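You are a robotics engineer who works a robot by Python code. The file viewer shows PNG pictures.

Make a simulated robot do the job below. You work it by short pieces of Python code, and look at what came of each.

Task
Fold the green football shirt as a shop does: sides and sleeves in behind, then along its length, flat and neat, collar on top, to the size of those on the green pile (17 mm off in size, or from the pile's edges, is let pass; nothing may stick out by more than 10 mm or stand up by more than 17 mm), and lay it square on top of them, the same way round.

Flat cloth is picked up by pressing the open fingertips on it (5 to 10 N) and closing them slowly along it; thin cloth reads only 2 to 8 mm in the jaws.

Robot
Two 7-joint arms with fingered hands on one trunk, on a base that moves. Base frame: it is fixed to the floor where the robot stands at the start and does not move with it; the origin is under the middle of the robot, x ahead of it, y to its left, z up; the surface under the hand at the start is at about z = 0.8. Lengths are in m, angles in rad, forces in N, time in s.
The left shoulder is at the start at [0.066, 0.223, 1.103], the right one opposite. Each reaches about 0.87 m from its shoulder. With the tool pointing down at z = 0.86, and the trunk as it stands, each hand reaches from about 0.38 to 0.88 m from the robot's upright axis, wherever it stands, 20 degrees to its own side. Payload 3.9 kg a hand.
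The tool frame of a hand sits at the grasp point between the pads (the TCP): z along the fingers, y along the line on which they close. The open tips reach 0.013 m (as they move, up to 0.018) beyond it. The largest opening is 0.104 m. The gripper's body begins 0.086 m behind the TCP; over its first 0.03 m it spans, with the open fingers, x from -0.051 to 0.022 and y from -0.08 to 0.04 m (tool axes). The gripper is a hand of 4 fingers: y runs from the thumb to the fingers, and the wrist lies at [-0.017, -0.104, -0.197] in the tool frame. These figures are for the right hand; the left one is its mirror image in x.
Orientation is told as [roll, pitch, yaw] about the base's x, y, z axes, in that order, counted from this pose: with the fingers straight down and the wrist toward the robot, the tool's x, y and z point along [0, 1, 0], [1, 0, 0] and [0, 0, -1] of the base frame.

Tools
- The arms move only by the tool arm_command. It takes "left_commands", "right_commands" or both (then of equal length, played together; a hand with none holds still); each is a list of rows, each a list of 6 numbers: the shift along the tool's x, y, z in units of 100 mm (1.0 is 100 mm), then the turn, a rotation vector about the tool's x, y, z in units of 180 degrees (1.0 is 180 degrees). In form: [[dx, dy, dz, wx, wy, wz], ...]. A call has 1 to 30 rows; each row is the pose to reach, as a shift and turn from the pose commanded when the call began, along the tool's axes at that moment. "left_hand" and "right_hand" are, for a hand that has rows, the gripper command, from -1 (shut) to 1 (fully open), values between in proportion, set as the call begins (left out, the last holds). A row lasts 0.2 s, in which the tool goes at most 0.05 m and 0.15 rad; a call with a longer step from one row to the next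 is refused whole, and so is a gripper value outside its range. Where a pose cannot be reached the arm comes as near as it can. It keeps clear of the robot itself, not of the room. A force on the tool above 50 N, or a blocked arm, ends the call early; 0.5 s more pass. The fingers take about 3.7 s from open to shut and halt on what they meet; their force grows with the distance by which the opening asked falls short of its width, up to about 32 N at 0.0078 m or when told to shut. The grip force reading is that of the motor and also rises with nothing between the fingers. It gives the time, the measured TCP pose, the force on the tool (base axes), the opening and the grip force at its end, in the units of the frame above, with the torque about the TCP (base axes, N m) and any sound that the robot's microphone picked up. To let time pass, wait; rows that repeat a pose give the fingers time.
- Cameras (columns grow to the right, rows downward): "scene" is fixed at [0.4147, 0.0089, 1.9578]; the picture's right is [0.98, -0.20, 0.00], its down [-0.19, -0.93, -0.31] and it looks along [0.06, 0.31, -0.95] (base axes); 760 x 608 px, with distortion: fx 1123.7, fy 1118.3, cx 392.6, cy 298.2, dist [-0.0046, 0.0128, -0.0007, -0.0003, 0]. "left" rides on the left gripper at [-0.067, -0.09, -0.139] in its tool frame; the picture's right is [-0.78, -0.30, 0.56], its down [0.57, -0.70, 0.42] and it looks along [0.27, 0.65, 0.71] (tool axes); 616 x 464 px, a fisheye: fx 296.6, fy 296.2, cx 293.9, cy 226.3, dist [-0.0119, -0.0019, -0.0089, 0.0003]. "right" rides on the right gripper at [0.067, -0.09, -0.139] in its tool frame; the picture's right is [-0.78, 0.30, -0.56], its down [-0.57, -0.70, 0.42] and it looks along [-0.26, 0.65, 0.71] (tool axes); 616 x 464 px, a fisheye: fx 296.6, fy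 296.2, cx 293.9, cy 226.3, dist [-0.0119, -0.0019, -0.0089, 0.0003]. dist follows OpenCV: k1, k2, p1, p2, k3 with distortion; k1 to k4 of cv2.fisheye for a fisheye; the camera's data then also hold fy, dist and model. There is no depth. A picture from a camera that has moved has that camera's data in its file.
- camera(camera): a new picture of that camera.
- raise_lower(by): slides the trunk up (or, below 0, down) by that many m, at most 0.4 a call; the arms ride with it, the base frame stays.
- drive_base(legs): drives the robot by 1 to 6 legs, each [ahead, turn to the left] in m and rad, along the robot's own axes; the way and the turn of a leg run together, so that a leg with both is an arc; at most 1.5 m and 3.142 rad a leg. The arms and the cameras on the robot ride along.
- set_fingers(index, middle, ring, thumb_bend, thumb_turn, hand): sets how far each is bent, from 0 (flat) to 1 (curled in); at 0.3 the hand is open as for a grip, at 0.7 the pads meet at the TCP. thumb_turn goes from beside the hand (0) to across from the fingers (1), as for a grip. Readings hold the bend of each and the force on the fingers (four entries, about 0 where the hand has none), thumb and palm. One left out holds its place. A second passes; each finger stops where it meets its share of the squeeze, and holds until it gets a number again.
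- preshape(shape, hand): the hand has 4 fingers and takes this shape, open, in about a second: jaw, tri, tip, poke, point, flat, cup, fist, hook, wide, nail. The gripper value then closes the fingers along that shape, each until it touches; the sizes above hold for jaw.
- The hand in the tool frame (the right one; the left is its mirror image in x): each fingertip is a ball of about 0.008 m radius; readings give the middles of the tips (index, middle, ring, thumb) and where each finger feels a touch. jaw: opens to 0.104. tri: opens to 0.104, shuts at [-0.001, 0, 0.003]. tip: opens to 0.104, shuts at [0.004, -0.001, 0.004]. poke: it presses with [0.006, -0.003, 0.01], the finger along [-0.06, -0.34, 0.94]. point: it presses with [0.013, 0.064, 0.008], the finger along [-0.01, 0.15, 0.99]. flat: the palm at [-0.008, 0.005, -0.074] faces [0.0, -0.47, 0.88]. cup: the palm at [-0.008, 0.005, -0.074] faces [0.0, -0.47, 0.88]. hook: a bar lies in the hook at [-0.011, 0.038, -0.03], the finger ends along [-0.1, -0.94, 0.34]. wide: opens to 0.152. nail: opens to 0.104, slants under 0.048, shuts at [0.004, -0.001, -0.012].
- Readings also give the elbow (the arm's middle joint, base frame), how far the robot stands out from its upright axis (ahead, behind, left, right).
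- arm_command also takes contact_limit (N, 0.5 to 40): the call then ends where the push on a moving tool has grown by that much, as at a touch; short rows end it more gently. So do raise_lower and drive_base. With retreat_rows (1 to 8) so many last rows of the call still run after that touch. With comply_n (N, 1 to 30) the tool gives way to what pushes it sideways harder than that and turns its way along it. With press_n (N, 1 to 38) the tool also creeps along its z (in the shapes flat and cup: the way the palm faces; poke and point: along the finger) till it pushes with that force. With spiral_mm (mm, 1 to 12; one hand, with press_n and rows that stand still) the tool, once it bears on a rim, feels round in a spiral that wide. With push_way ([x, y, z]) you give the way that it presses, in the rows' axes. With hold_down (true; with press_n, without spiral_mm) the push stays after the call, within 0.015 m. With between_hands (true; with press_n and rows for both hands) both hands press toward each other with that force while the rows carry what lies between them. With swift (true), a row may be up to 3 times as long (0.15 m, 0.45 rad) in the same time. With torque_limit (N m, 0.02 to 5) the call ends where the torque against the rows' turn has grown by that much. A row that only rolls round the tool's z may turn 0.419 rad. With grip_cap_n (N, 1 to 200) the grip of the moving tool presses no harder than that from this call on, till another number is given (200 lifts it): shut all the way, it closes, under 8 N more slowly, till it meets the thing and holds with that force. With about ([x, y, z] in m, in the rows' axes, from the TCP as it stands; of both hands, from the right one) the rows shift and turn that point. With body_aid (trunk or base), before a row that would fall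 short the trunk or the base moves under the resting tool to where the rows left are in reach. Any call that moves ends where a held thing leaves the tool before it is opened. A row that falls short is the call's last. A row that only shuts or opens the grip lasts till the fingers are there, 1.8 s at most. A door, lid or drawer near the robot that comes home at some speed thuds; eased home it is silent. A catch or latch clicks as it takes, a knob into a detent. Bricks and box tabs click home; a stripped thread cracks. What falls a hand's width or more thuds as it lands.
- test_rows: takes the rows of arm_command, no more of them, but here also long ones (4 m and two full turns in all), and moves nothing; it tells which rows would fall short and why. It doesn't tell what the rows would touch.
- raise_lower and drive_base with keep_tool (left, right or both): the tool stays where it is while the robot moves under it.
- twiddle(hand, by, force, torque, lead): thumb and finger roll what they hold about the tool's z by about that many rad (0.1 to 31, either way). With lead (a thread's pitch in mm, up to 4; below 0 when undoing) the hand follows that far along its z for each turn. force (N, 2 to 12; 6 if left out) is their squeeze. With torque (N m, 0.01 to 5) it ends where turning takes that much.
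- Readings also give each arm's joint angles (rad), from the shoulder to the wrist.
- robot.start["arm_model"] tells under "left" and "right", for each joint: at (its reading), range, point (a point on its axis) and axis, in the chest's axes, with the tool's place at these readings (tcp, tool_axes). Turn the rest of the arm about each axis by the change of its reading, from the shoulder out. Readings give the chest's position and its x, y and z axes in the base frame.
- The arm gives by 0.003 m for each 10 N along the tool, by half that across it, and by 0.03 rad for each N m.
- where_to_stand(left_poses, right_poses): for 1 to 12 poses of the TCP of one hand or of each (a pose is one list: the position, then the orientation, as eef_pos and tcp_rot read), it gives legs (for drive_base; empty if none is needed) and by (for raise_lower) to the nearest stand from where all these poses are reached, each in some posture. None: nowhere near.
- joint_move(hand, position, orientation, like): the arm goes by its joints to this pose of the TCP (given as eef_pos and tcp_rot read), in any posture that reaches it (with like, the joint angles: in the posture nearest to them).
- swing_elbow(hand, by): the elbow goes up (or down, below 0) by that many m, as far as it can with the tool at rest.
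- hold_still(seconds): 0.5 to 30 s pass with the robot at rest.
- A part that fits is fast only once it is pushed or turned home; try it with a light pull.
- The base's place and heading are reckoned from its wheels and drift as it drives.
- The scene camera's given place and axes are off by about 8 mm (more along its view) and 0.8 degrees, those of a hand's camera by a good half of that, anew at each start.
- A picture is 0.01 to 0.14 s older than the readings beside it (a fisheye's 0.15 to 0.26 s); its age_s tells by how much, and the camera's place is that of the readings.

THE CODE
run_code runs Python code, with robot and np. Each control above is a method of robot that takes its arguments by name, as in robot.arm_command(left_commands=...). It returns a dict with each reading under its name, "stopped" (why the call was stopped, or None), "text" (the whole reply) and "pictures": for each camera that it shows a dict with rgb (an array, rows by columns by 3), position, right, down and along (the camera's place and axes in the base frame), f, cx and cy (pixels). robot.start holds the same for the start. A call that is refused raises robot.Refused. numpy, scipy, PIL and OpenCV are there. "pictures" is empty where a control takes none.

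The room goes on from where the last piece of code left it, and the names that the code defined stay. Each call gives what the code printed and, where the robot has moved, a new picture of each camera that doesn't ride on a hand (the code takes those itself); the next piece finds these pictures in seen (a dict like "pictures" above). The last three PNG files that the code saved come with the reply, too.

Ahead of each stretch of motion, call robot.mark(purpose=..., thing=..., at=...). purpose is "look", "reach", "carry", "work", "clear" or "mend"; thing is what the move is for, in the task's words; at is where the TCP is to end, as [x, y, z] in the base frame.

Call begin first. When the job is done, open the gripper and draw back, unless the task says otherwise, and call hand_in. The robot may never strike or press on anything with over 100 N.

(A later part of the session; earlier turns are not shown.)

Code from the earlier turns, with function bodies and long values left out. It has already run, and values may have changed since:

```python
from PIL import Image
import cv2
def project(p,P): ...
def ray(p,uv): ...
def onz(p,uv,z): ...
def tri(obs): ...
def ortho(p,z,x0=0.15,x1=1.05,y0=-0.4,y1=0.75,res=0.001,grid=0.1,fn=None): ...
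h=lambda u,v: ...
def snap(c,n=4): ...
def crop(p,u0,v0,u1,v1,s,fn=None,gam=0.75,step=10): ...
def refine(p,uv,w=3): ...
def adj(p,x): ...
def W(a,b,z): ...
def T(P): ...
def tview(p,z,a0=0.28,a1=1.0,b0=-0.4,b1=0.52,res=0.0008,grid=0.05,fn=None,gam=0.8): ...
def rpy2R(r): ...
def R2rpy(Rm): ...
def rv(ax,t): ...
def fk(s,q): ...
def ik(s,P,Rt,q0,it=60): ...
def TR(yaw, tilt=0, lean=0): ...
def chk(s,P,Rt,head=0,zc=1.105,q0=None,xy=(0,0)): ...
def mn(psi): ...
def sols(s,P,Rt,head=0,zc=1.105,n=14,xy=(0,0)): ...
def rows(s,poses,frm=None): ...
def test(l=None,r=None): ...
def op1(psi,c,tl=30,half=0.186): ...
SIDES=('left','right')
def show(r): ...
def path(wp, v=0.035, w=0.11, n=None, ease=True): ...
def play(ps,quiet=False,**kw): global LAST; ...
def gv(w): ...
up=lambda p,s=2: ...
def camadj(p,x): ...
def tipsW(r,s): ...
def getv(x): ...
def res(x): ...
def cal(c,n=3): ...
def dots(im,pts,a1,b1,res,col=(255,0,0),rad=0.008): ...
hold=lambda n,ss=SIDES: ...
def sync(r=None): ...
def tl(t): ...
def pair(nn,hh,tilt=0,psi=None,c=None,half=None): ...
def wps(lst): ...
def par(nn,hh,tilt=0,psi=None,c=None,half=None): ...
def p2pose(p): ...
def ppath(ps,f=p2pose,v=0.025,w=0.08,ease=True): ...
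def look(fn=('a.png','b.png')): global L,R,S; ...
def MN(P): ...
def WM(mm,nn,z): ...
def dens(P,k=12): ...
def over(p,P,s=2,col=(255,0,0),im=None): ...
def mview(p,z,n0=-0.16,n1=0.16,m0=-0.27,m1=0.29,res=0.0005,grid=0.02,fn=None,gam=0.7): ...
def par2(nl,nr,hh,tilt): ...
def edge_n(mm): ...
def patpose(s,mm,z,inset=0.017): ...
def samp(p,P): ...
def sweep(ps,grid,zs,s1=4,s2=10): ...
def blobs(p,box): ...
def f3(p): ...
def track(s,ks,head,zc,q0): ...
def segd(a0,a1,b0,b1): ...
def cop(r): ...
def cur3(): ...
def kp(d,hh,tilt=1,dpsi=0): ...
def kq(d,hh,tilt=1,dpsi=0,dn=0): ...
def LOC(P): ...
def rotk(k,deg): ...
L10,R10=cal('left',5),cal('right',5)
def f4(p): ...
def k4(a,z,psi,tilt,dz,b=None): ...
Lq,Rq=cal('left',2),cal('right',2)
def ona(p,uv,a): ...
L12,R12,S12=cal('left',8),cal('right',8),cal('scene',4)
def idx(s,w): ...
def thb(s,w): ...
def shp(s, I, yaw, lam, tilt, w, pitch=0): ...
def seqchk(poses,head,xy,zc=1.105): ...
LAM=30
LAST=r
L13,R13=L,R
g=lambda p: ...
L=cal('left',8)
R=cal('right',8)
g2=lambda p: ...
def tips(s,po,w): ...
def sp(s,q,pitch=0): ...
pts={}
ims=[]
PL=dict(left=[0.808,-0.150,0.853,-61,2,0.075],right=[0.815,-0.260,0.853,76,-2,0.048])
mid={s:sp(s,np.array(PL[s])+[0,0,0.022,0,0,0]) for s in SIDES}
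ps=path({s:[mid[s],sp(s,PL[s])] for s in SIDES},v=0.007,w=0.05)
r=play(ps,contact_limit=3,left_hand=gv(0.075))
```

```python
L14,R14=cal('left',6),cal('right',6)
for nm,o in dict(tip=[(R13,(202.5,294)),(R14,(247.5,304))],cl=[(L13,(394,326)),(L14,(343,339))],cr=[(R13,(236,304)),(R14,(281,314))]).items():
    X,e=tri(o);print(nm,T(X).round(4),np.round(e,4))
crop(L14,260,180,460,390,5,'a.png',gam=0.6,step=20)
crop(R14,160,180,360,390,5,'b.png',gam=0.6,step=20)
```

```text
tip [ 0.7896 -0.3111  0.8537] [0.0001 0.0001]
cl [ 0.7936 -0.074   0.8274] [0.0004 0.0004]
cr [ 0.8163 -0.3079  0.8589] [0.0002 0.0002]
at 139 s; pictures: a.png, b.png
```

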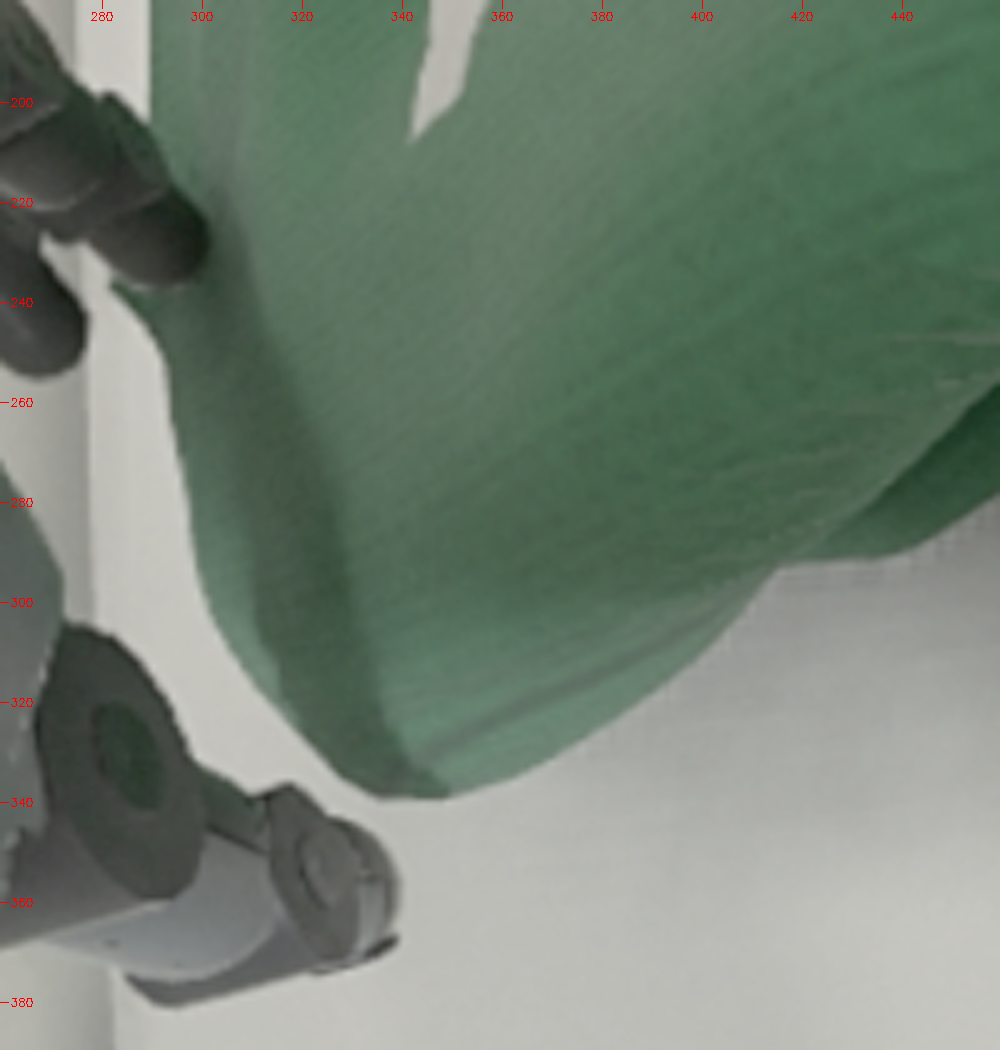

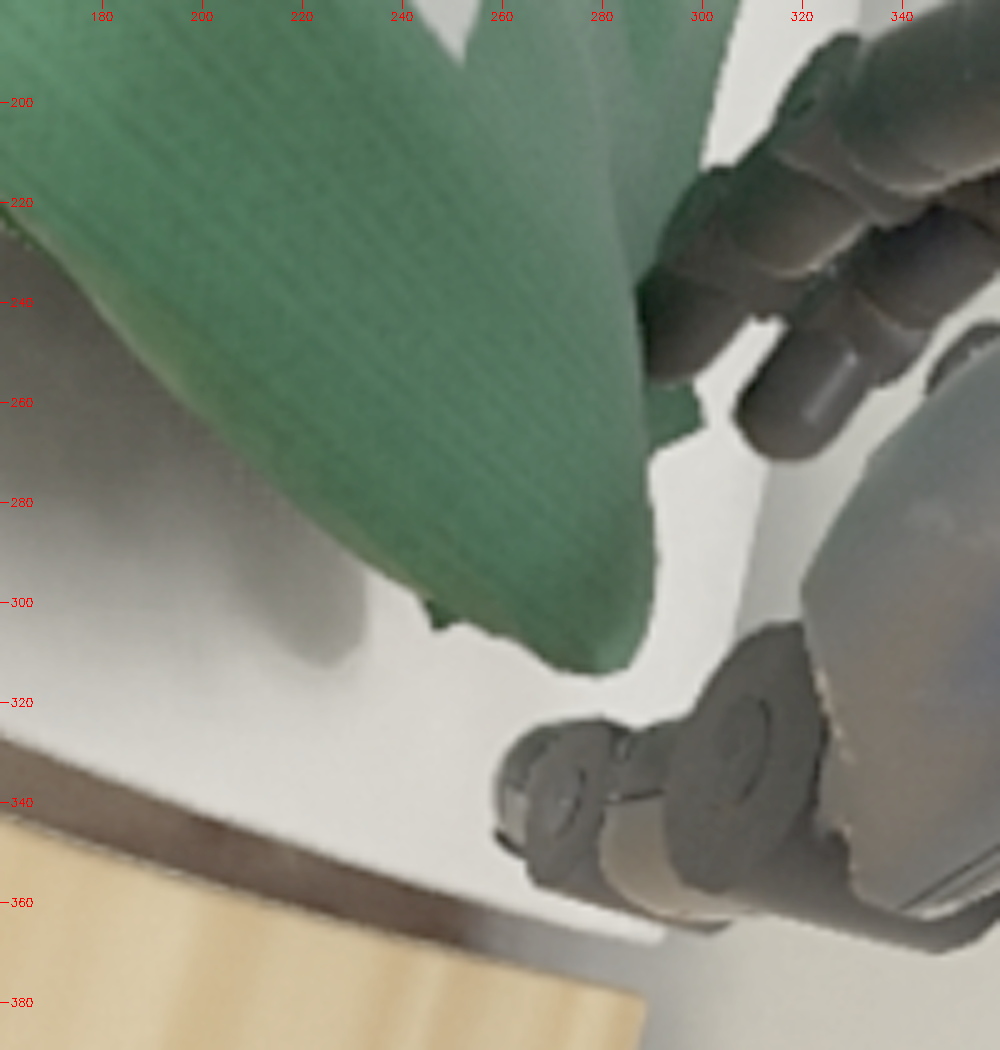

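```python
def outline(p,z,a0=0.68,a1=0.86,b0=-0.18,b1=-0.04,res=0.0004):
    im=np.array(tview(p,z,a0,a1,b0,b1,res,10)).astype(int)
    m=((im[...,1]-im[...,0])>14)&((im[...,1]-im[...,2])>6)
    return m.astype(np.uint8)
rowsI=[]
for z in (0.83,0.84,0.85,0.86):
    im=np.array(tview(L14,z,0.68,0.86,-0.18,-0.04,0.0004,0.02)).copy()
    for p,c in ((L12,(255,0,0)),(L13,(255,255,0)),(R12,(0,0,255))):
        cs,_=cv2.findContours(outline(p,z),cv2.RETR_EXTERNAL,cv2.CHAIN_APPROX_NONE)
        cv2.drawContours(im,cs,-1,c,1)
    dots(im,[T(tipsW(LAST,'left')[3]),T(tipsW(LAST,'left')[0])],0.86,-0.04,0.0004,(255,255,255))
    rowsI.append(im)
Image.fromarray(np.hstack(rowsI)).save('a.png')
print(T(L14['position']),T(R14['position']))
crop(R14,260,20,380,180,7,'b.png',gam=0.6,step=10)
```

```text
[ 0.63545547 -0.09114325  0.94849678] [ 0.6663314  -0.34367466  0.95708712]
at 139 s; pictures: a.png, b.png
```

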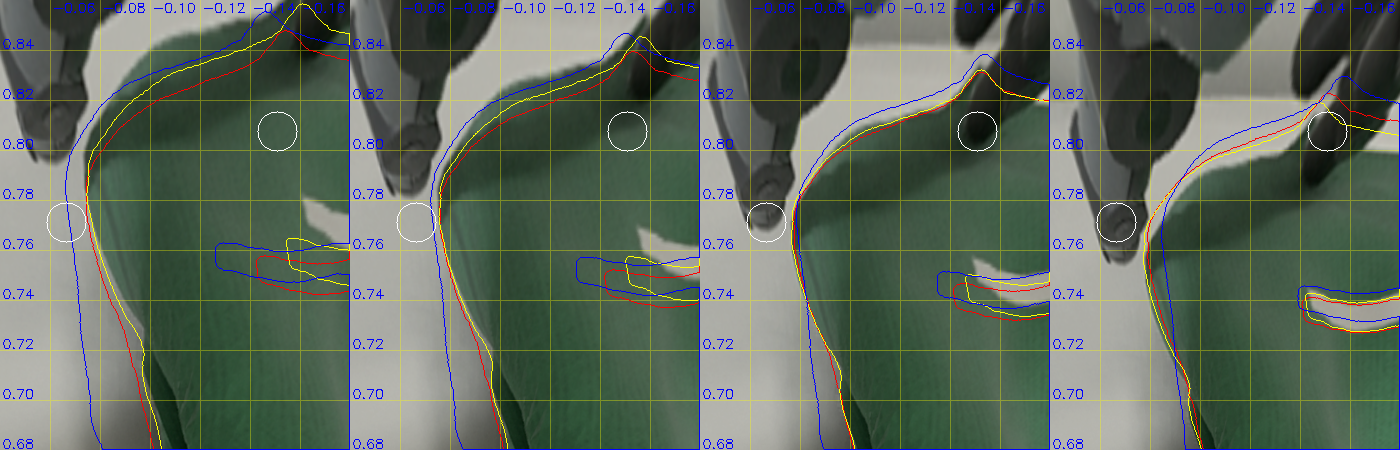

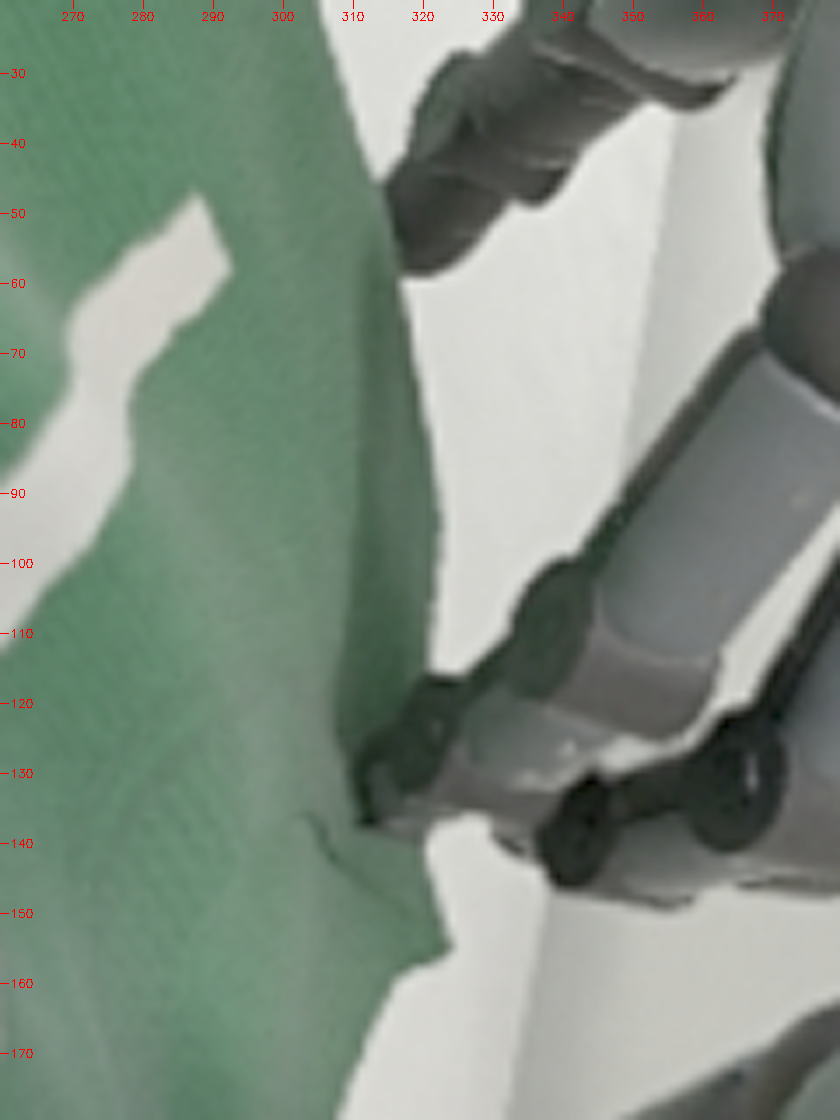

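```python
Q=dict(left=[0.808,-0.151,0.8505,-62,6,0.075],right=[0.8127,-0.2612,0.8578,76,2.5,0.0468])
for s in SIDES: print(s,np.round(tips(s,sp(s,Q[s]),Q[s][5]),4))
ps=path({s:[sp(s,Q[s])] for s in SIDES},n=4)
robot.mark(purpose='mend',thing='green football shirt',at=list(ps['left'][-1][0]))
r=play(ps,contact_limit=3)
for s in SIDES: print(s,np.array([T(q) for q in tipsW(r,s)]).round(4)[[0,3]])
look()
```

```text
left [[ 0.808  -0.151   0.8505]
 [ 0.7722 -0.0657  0.8469]]
right [[ 0.8127 -0.2612  0.8578]
 [ 0.8044 -0.3251  0.8604]]
t 140.9 stopped stopped in row 4 (left hand): the force on the tool changed by as much as was asked; the commanded pose now lies on the row's line, as far along as the tool got
left [ 0.7922 -0.1072  0.8593] rot [ 30.   -5.1 -49.1] F [0.0, -0.6, 1.8] w 0.0748 g 0.0 ff [0.0, 0.0, 0.1, 0.0, 0.0, 0.0]
right [ 0.8115 -0.2933  0.8665] rot [-30.4  -1.   88.6] F [0.2, -0.2, 0.9] w 0.048 g 0.0 ff [0.1, 0.1, 0.1, 0.0, 0.1, 0.0]
left [[ 0.8076 -0.1509  0.8538]
 [ 0.7719 -0.0661  0.8529]]
right [[ 0.8128 -0.2602  0.8585]
 [ 0.8052 -0.3258  0.8634]]
at 141 s; pictures: scene, a.png, b.png
```

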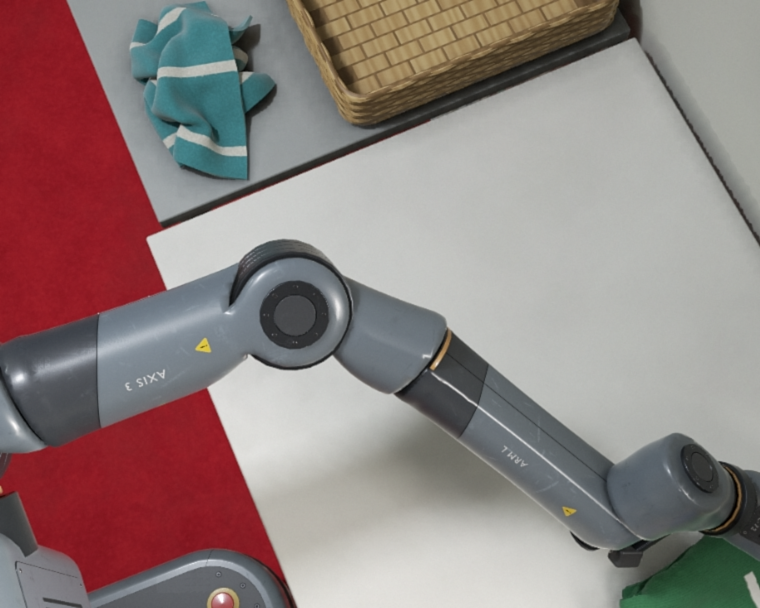

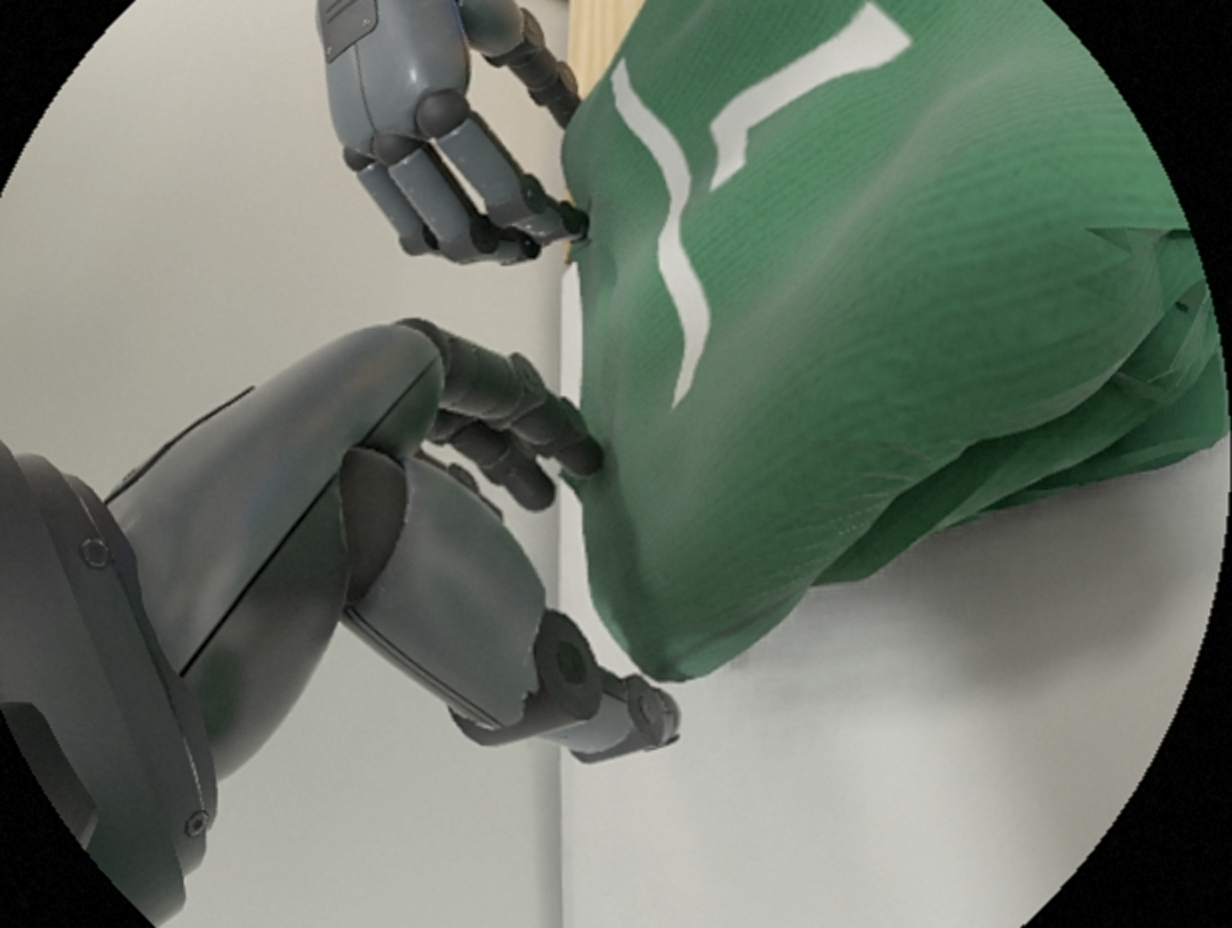

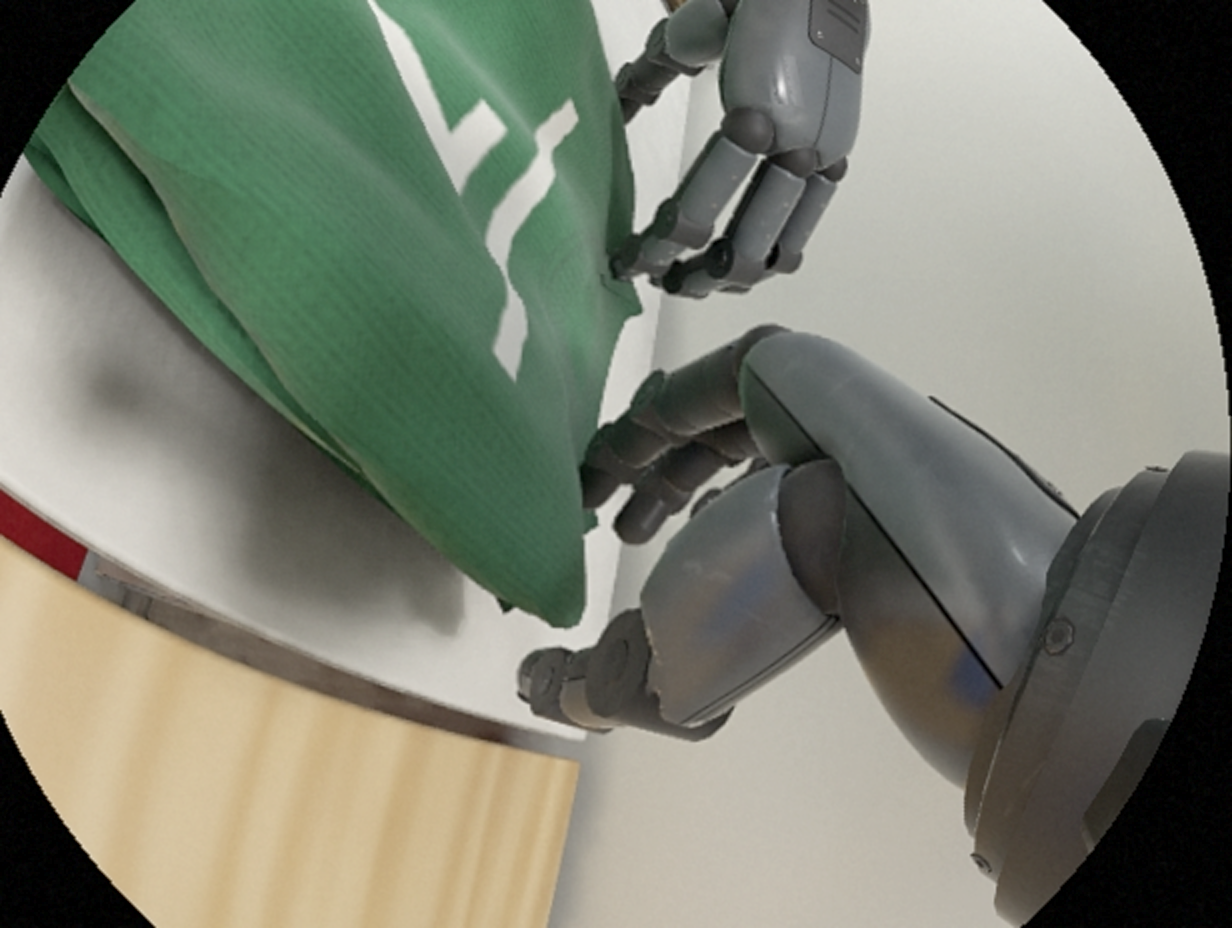

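```python
from scipy.optimize import brentq
def spz(s,I,yaw,w,dz):
    f=lambda t:np.subtract(*tips(s,sp(s,[*I,yaw,t,w]),w)[::-1])[2]-dz
    t=brentq(f,-30,50); return sp(s,[*I,yaw,t,w]),t
I0=dict(left=np.array([0.808,-0.151,0.8538]),right=np.array([0.813,-0.2605,0.8585]))
w0=dict(left=0.075,right=0.048);w1=dict(left=0.04,right=0.024)
ps={s:[] for s in SIDES}
for k in range(1,9):
    for s in SIDES:
        w=max(w1[s],w0[s]-0.0056*k)
        dz={'left':-0.0025,'right':0.003}[s]
        po,t=spz(s,I0[s],{'left':-62,'right':76}[s],w,dz); ps[s].append(po)
        if k in(1,8): print(s,k,w,round(t,1),np.round(tips(s,po,w),4))
robot.mark(purpose='mend',thing='green football shirt',at=list(ps['left'][-1][0]))
r=play(ps,left_hand=gv(w1['left']),right_hand=gv(w1['right']))
for s in SIDES: print(s,np.array([T(q) for q in tipsW(r,s)]).round(4)[[0,3]])
look()
```

```text
left 1 0.0694 5.6 [[ 0.808  -0.151   0.8538]
 [ 0.7747 -0.0707  0.8513]]
right 1 0.0424 2.2 [[ 0.813  -0.2605  0.8585]
 [ 0.8056 -0.32    0.8615]]
left 8 0.04 7.8 [[ 0.808  -0.151   0.8538]
 [ 0.7874 -0.0972  0.8513]]
right 8 0.024 2.7 [[ 0.813  -0.2605  0.8585]
 [ 0.8093 -0.302   0.8615]]
t 143.8 stopped None
left [ 0.7993 -0.1217  0.8599] rot [ 30.2  -7.5 -49.6] F [0.0, -0.5, 4.7] w 0.0199 g 1.1 ff [0.1, 0.0, 0.0, 0.1, 0.0, 0.1]
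right [ 0.8136 -0.2812  0.8645] rot [-29.9  -3.   88.6] F [0.1, -0.1, 0.3] w 0.0083 g 0.5 ff [0.1, 0.0, 0.1, 0.0, 0.1, 0.0]
left [[ 0.8036 -0.1406  0.8547]
 [ 0.7934 -0.1062  0.8568]]
right [[ 0.8131 -0.266   0.858 ]
 [ 0.8117 -0.2927  0.8609]]
at 144 s; pictures: scene, a.png, b.png
```

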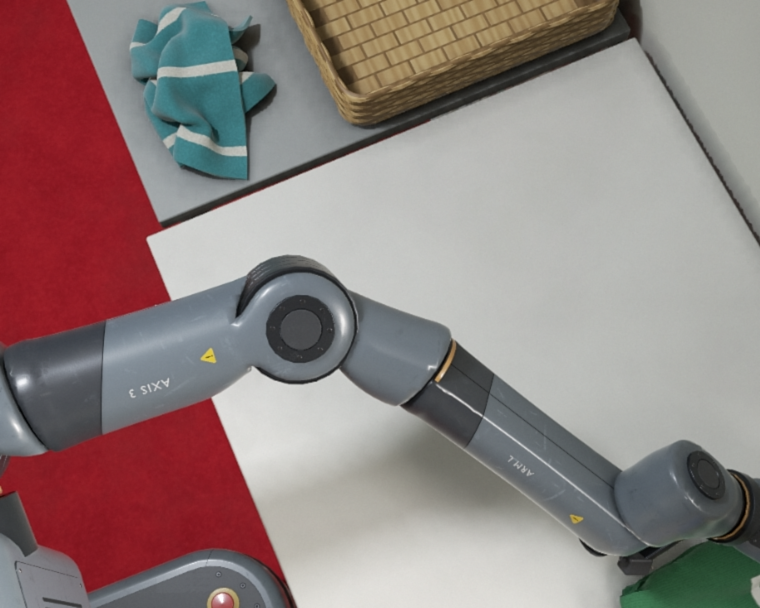

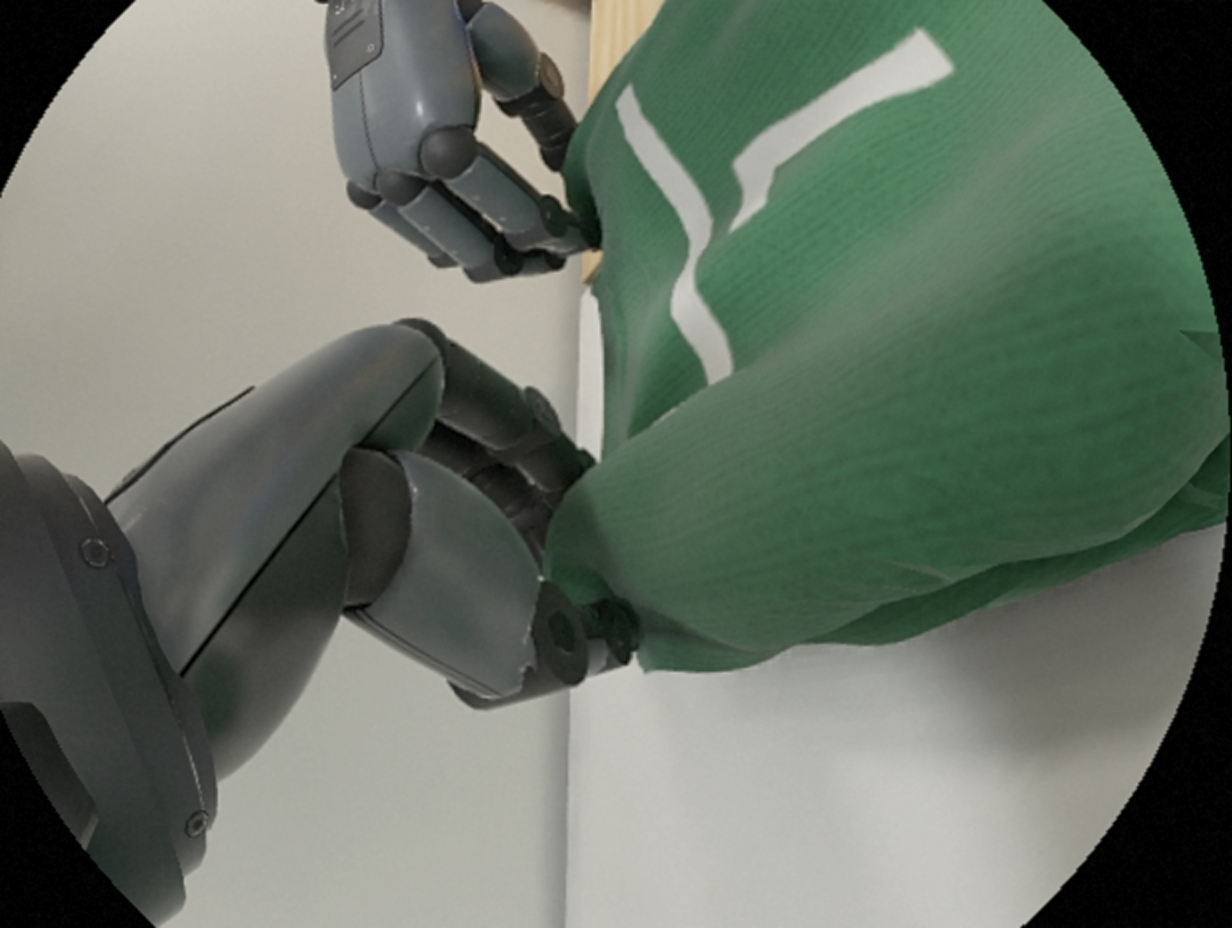

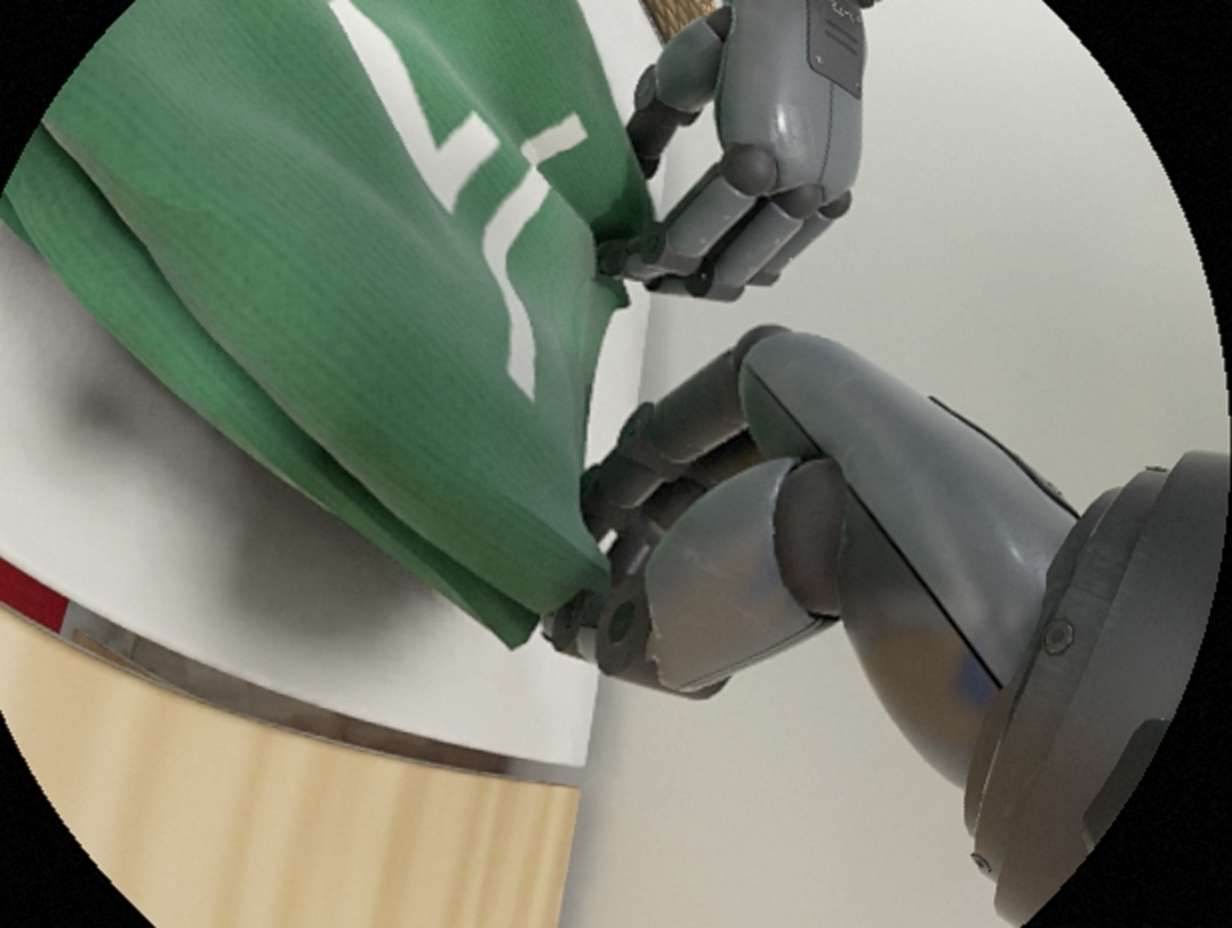

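```python
L15,R15=cal('left',6),cal('right',6)
print(LAST['text'][:200])
crop(L15,240,180,616,400,3.3,'a.png',gam=0.55,step=20)
crop(R15,0,40,340,350,3.4,'b.png',gam=0.55,step=20)
ims=[np.array(tview(p,z,0.58,0.88,-0.35,-0.05,0.0005,0.05,gam=0.6)) for p,z in ((L15,0.85),(R15,0.85))]
Image.fromarray(np.hstack(ims)).save('c.png')
```

```text
t: 143.8
left_eef_pos: [0.8066, 0.0552, 0.8599]
left_tcp_rot: [0.527, -0.131, -0.866]
left_contact_force: [0.0, -0.5, 4.7]
left_wrist_torque: [0.03, 0.06, -0.03]
left_gripper_width: 0.0199
left_grip_f
at 144 s; pictures: a.png, b.png, c.png
```

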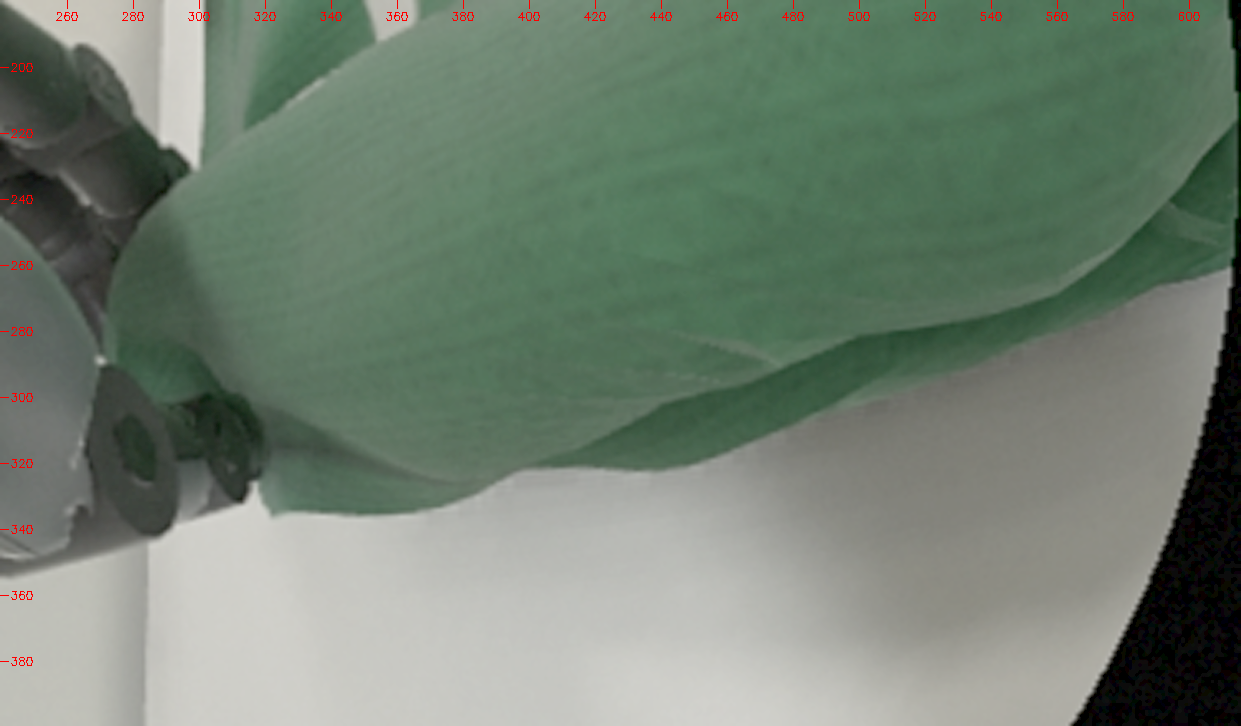

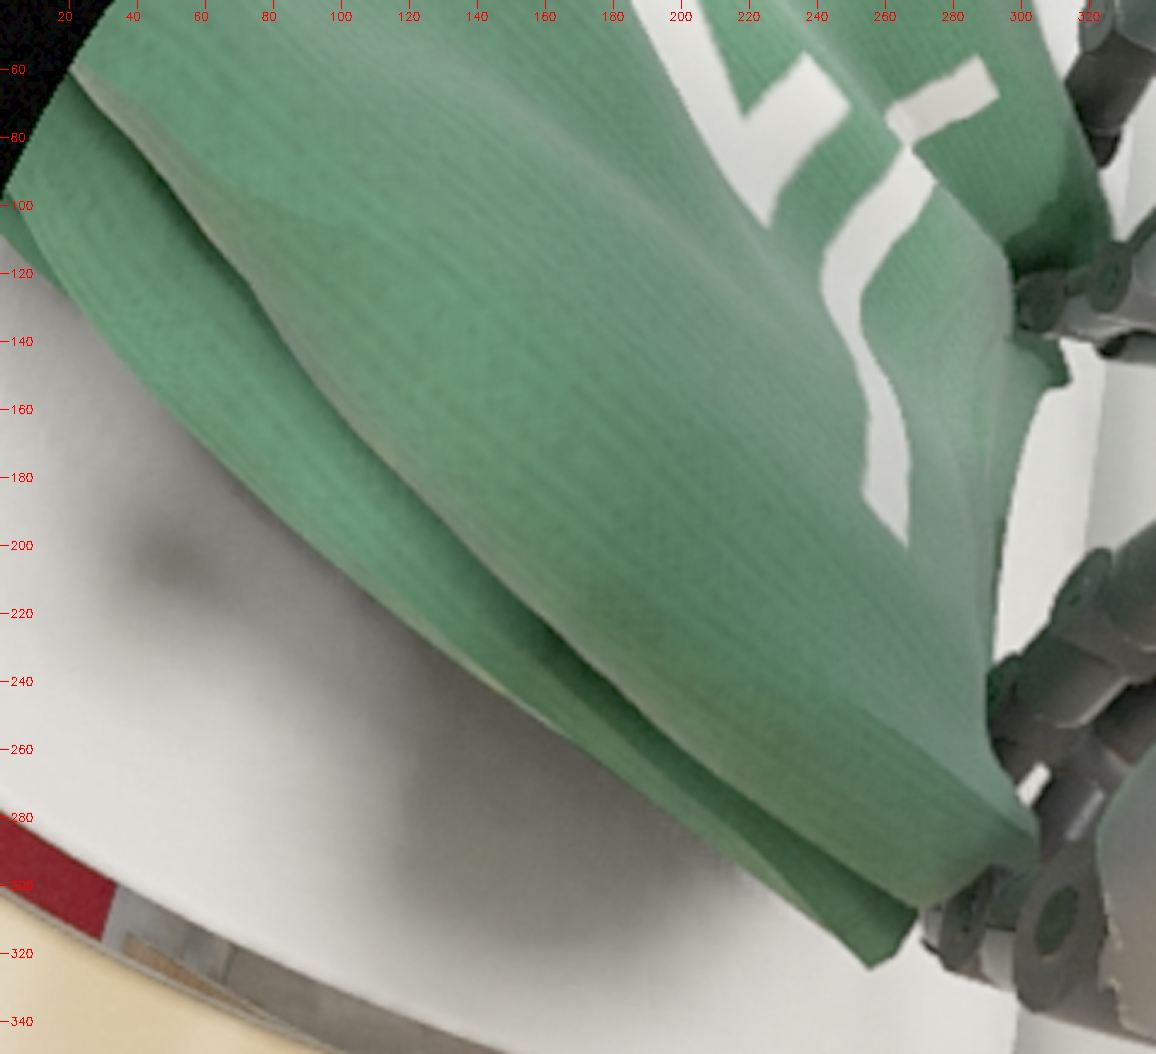

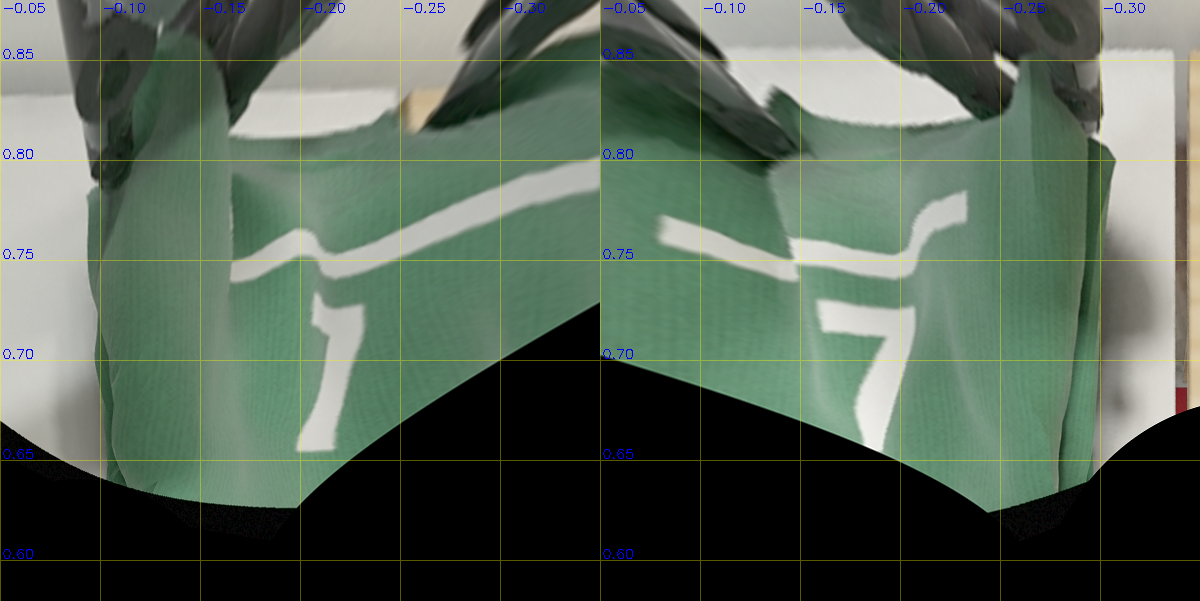

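```python
G1=dict(left=[0.806,-0.147,0.860,-63,11,0.0],right=[0.813,-0.263,0.863,76,8,0.0])
ps=path({s:[sp(s,G1[s])] for s in SIDES},n=4,ease=False)
for s in SIDES: ps[s]+= [ps[s][-1]]*3
robot.mark(purpose='mend',thing='green football shirt',at=list(ps['left'][-1][0]))
r=play(ps,left_hand=-1,right_hand=-1)
G2=dict(left=[0.798,-0.147,0.905,-63,16,0.0],right=[0.805,-0.261,0.905,76,16,0.0])
ps=path({s:[sp(s,G2[s],4)] for s in SIDES},v=0.012)
robot.mark(purpose='mend',thing='green football shirt',at=list(ps['left'][-1][0]))
r=play(ps)
for s in SIDES: print(s,np.array([T(q) for q in tipsW(r,s)]).round(4)[[0,3]])
look()
```

```text
t 146.3 stopped None
left [ 0.8059 -0.1369  0.8649] rot [ 29.8 -11.  -50.5] F [0.1, 0.1, 0.1] w 0.0039 g 32.5 ff [0.0, 0.0, 0.0, 0.0, 0.0, 0.0]
right [ 0.8167 -0.2727  0.8672] rot [-29.8  -8.1  88.6] F [0.1, -0.3, 0.2] w 0.0034 g 32.3 ff [0.1, 0.0, 0.0, 0.1, 0.0, 0.0]
t 148.2 stopped None
left [ 0.7974 -0.1362  0.9089] rot [ 33.8 -17.9 -51.5] F [0.3, -0.3, -0.4] w 0.0038 g 31.6 ff [0.0, 0.0, 0.1, 0.0, 0.0, 0.0]
right [ 0.8081 -0.2715  0.9078] rot [-33.5 -17.2  89.3] F [0.0, -0.2, 0.0] w 0.0034 g 32.2 ff [0.1, 0.0, 0.0, 0.1, 0.0, 0.0]
left [[ 0.7998 -0.1506  0.9052]
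 [ 0.7965 -0.1312  0.9058]]
right [[ 0.8067 -0.2584  0.904 ]
 [ 0.8079 -0.2707  0.9093]]
at 150 s; pictures: scene, a.png, b.png
```

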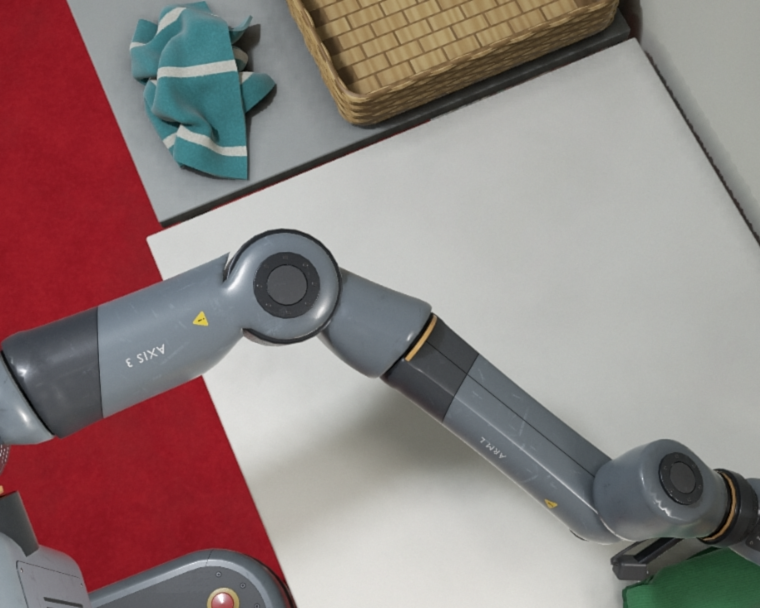

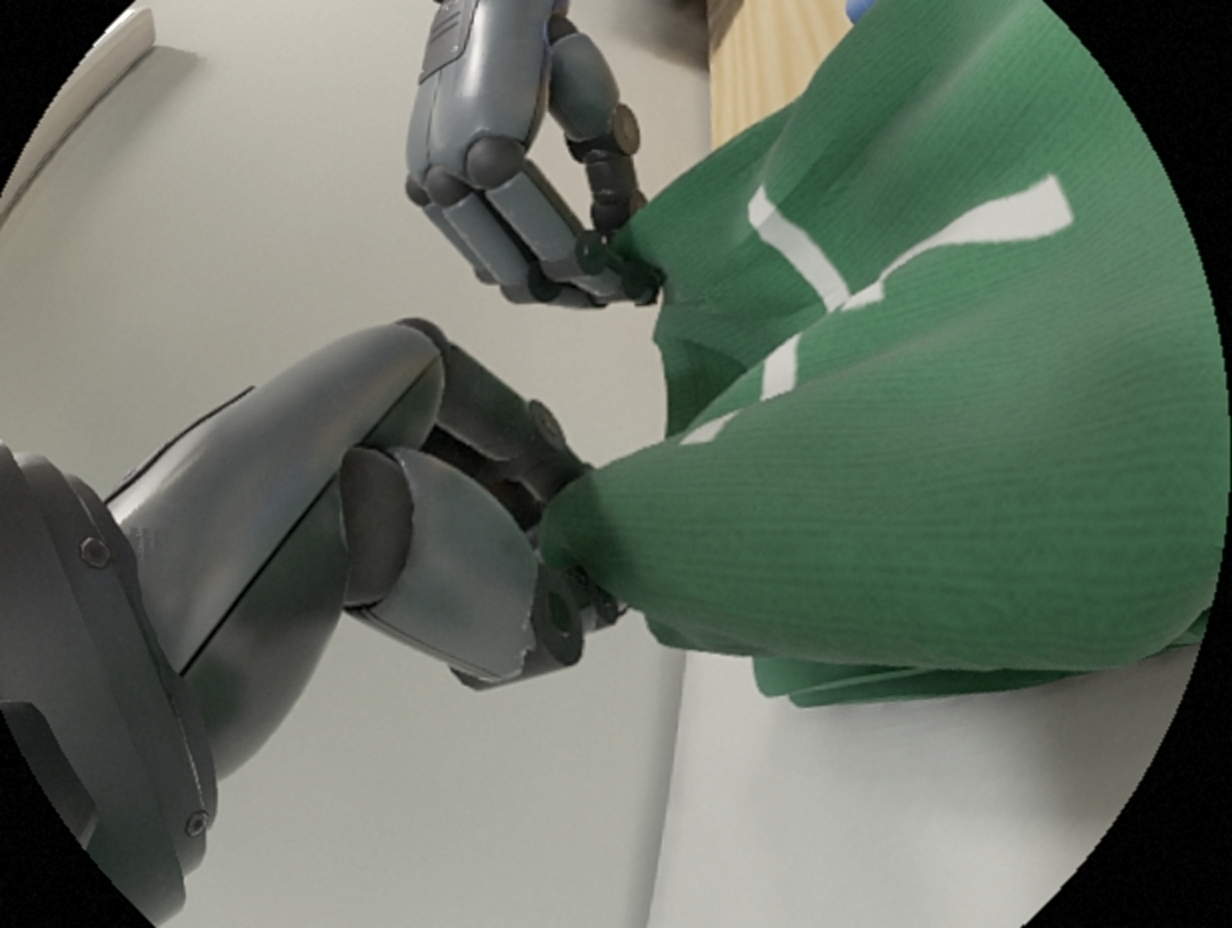

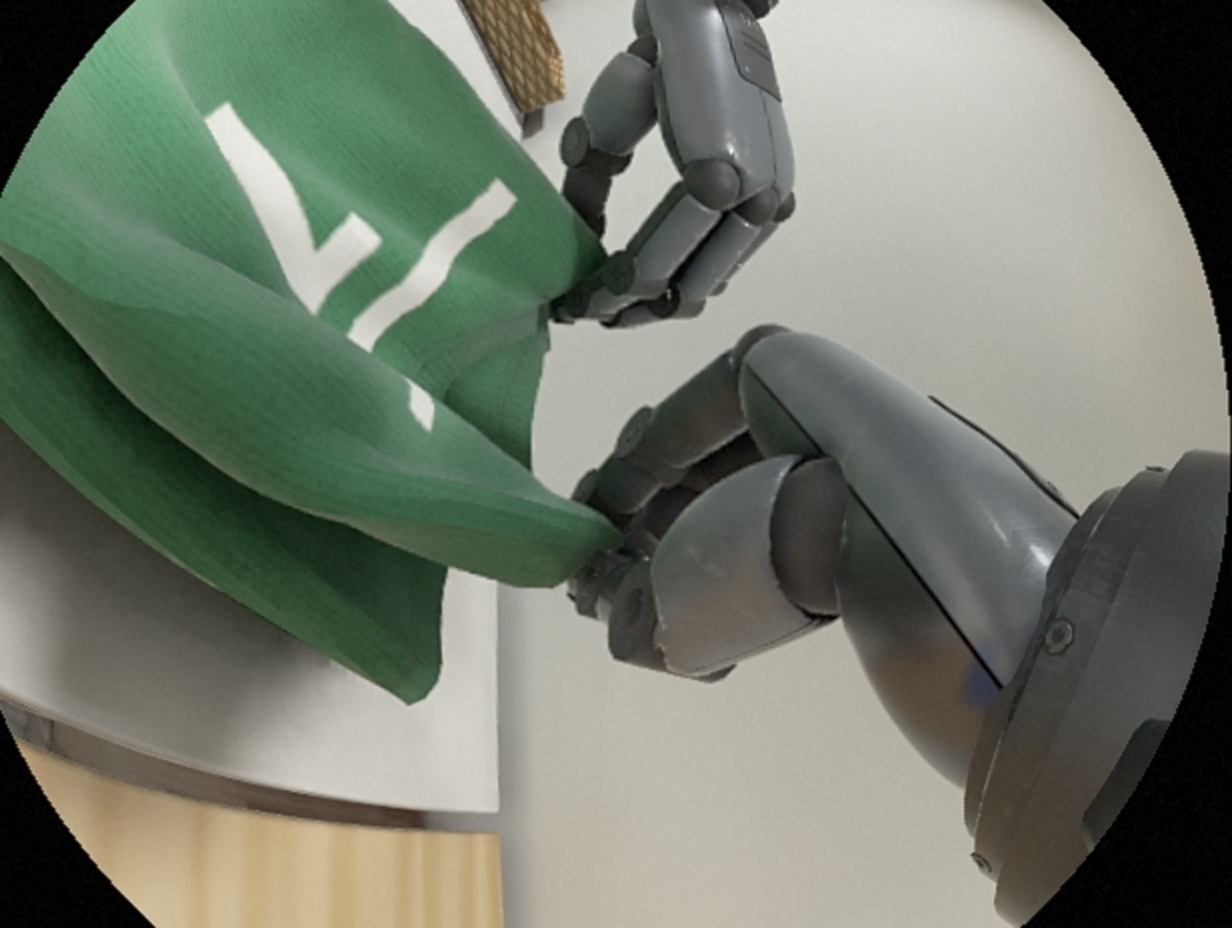

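```python
L16,R16=cal('left',6),cal('right',6)
def arc(th,rad,db=0,tilt=20,pitch=None,bl=-0.147,br=-0.259):
    a=0.607+rad*np.cos(np.radians(th)); z=0.862+rad*np.sin(np.radians(th))
    pitch=th*0.3 if pitch is None else pitch
    return {'left':sp('left',[a-0.003,bl+db,z,-63,tilt,0.0],pitch),'right':sp('right',[a+0.004,br+db,z,76,tilt,0.0],pitch)}
wp=wps([arc(28,0.193,tilt=18),arc(45,0.19,tilt=20),arc(62,0.188,tilt=20)])
ps=path(wp,v=0.022)
print(len(ps['left'])); print(test(ps['left'],ps['right']))
```

```text
10
every row is in reach
left fingertips at the last pose, as now bent (base frame): [[0.709, 0.004, 1.028], [0.715, 0.018, 1.04], [0.716, 0.034, 1.052], [0.702, 0.022, 1.027]]
right fingertips at the last pose, as now bent (base frame): [[0.739, -0.098, 1.029], [0.752, -0.108, 1.04], [0.763, -0.114, 1.054], [0.743, -0.111, 1.033]]
at 157 s; pictures: scene
```

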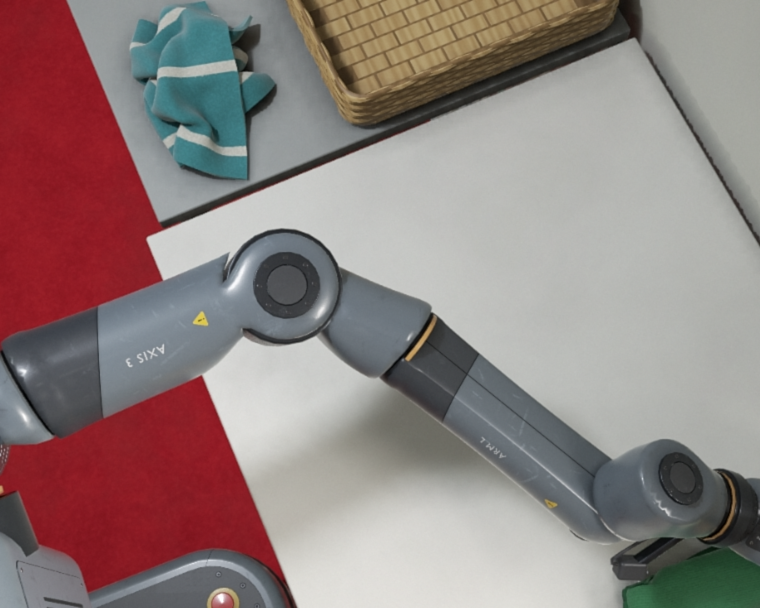

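```python
robot.mark(purpose='mend',thing='green football shirt',at=list(ps['left'][-1][0]))
r=play(ps)
look()
L17,R17=L,R
print(T(L['position']),T(R['position']))
```

```text
t 160.1 stopped None
left [ 0.6907 -0.136   1.0303] rot [ 48.5 -27.5 -57.8] F [0.5, -0.3, -0.6] w 0.0036 g 32.2 ff [0.1, 0.0, 0.1, 0.0, 0.0, 0.1]
right [ 0.7017 -0.2699  1.031 ] rot [-49.6 -23.6  95.8] F [0.1, -0.1, -0.2] w 0.0034 g 32.0 ff [0.0, 0.1, 0.0, 0.0, 0.0, 0.0]
[ 0.5166008  -0.09557286  1.02835246] [ 0.54013172 -0.34680337  1.03123908]
at 162 s; pictures: scene, a.png, b.png
```

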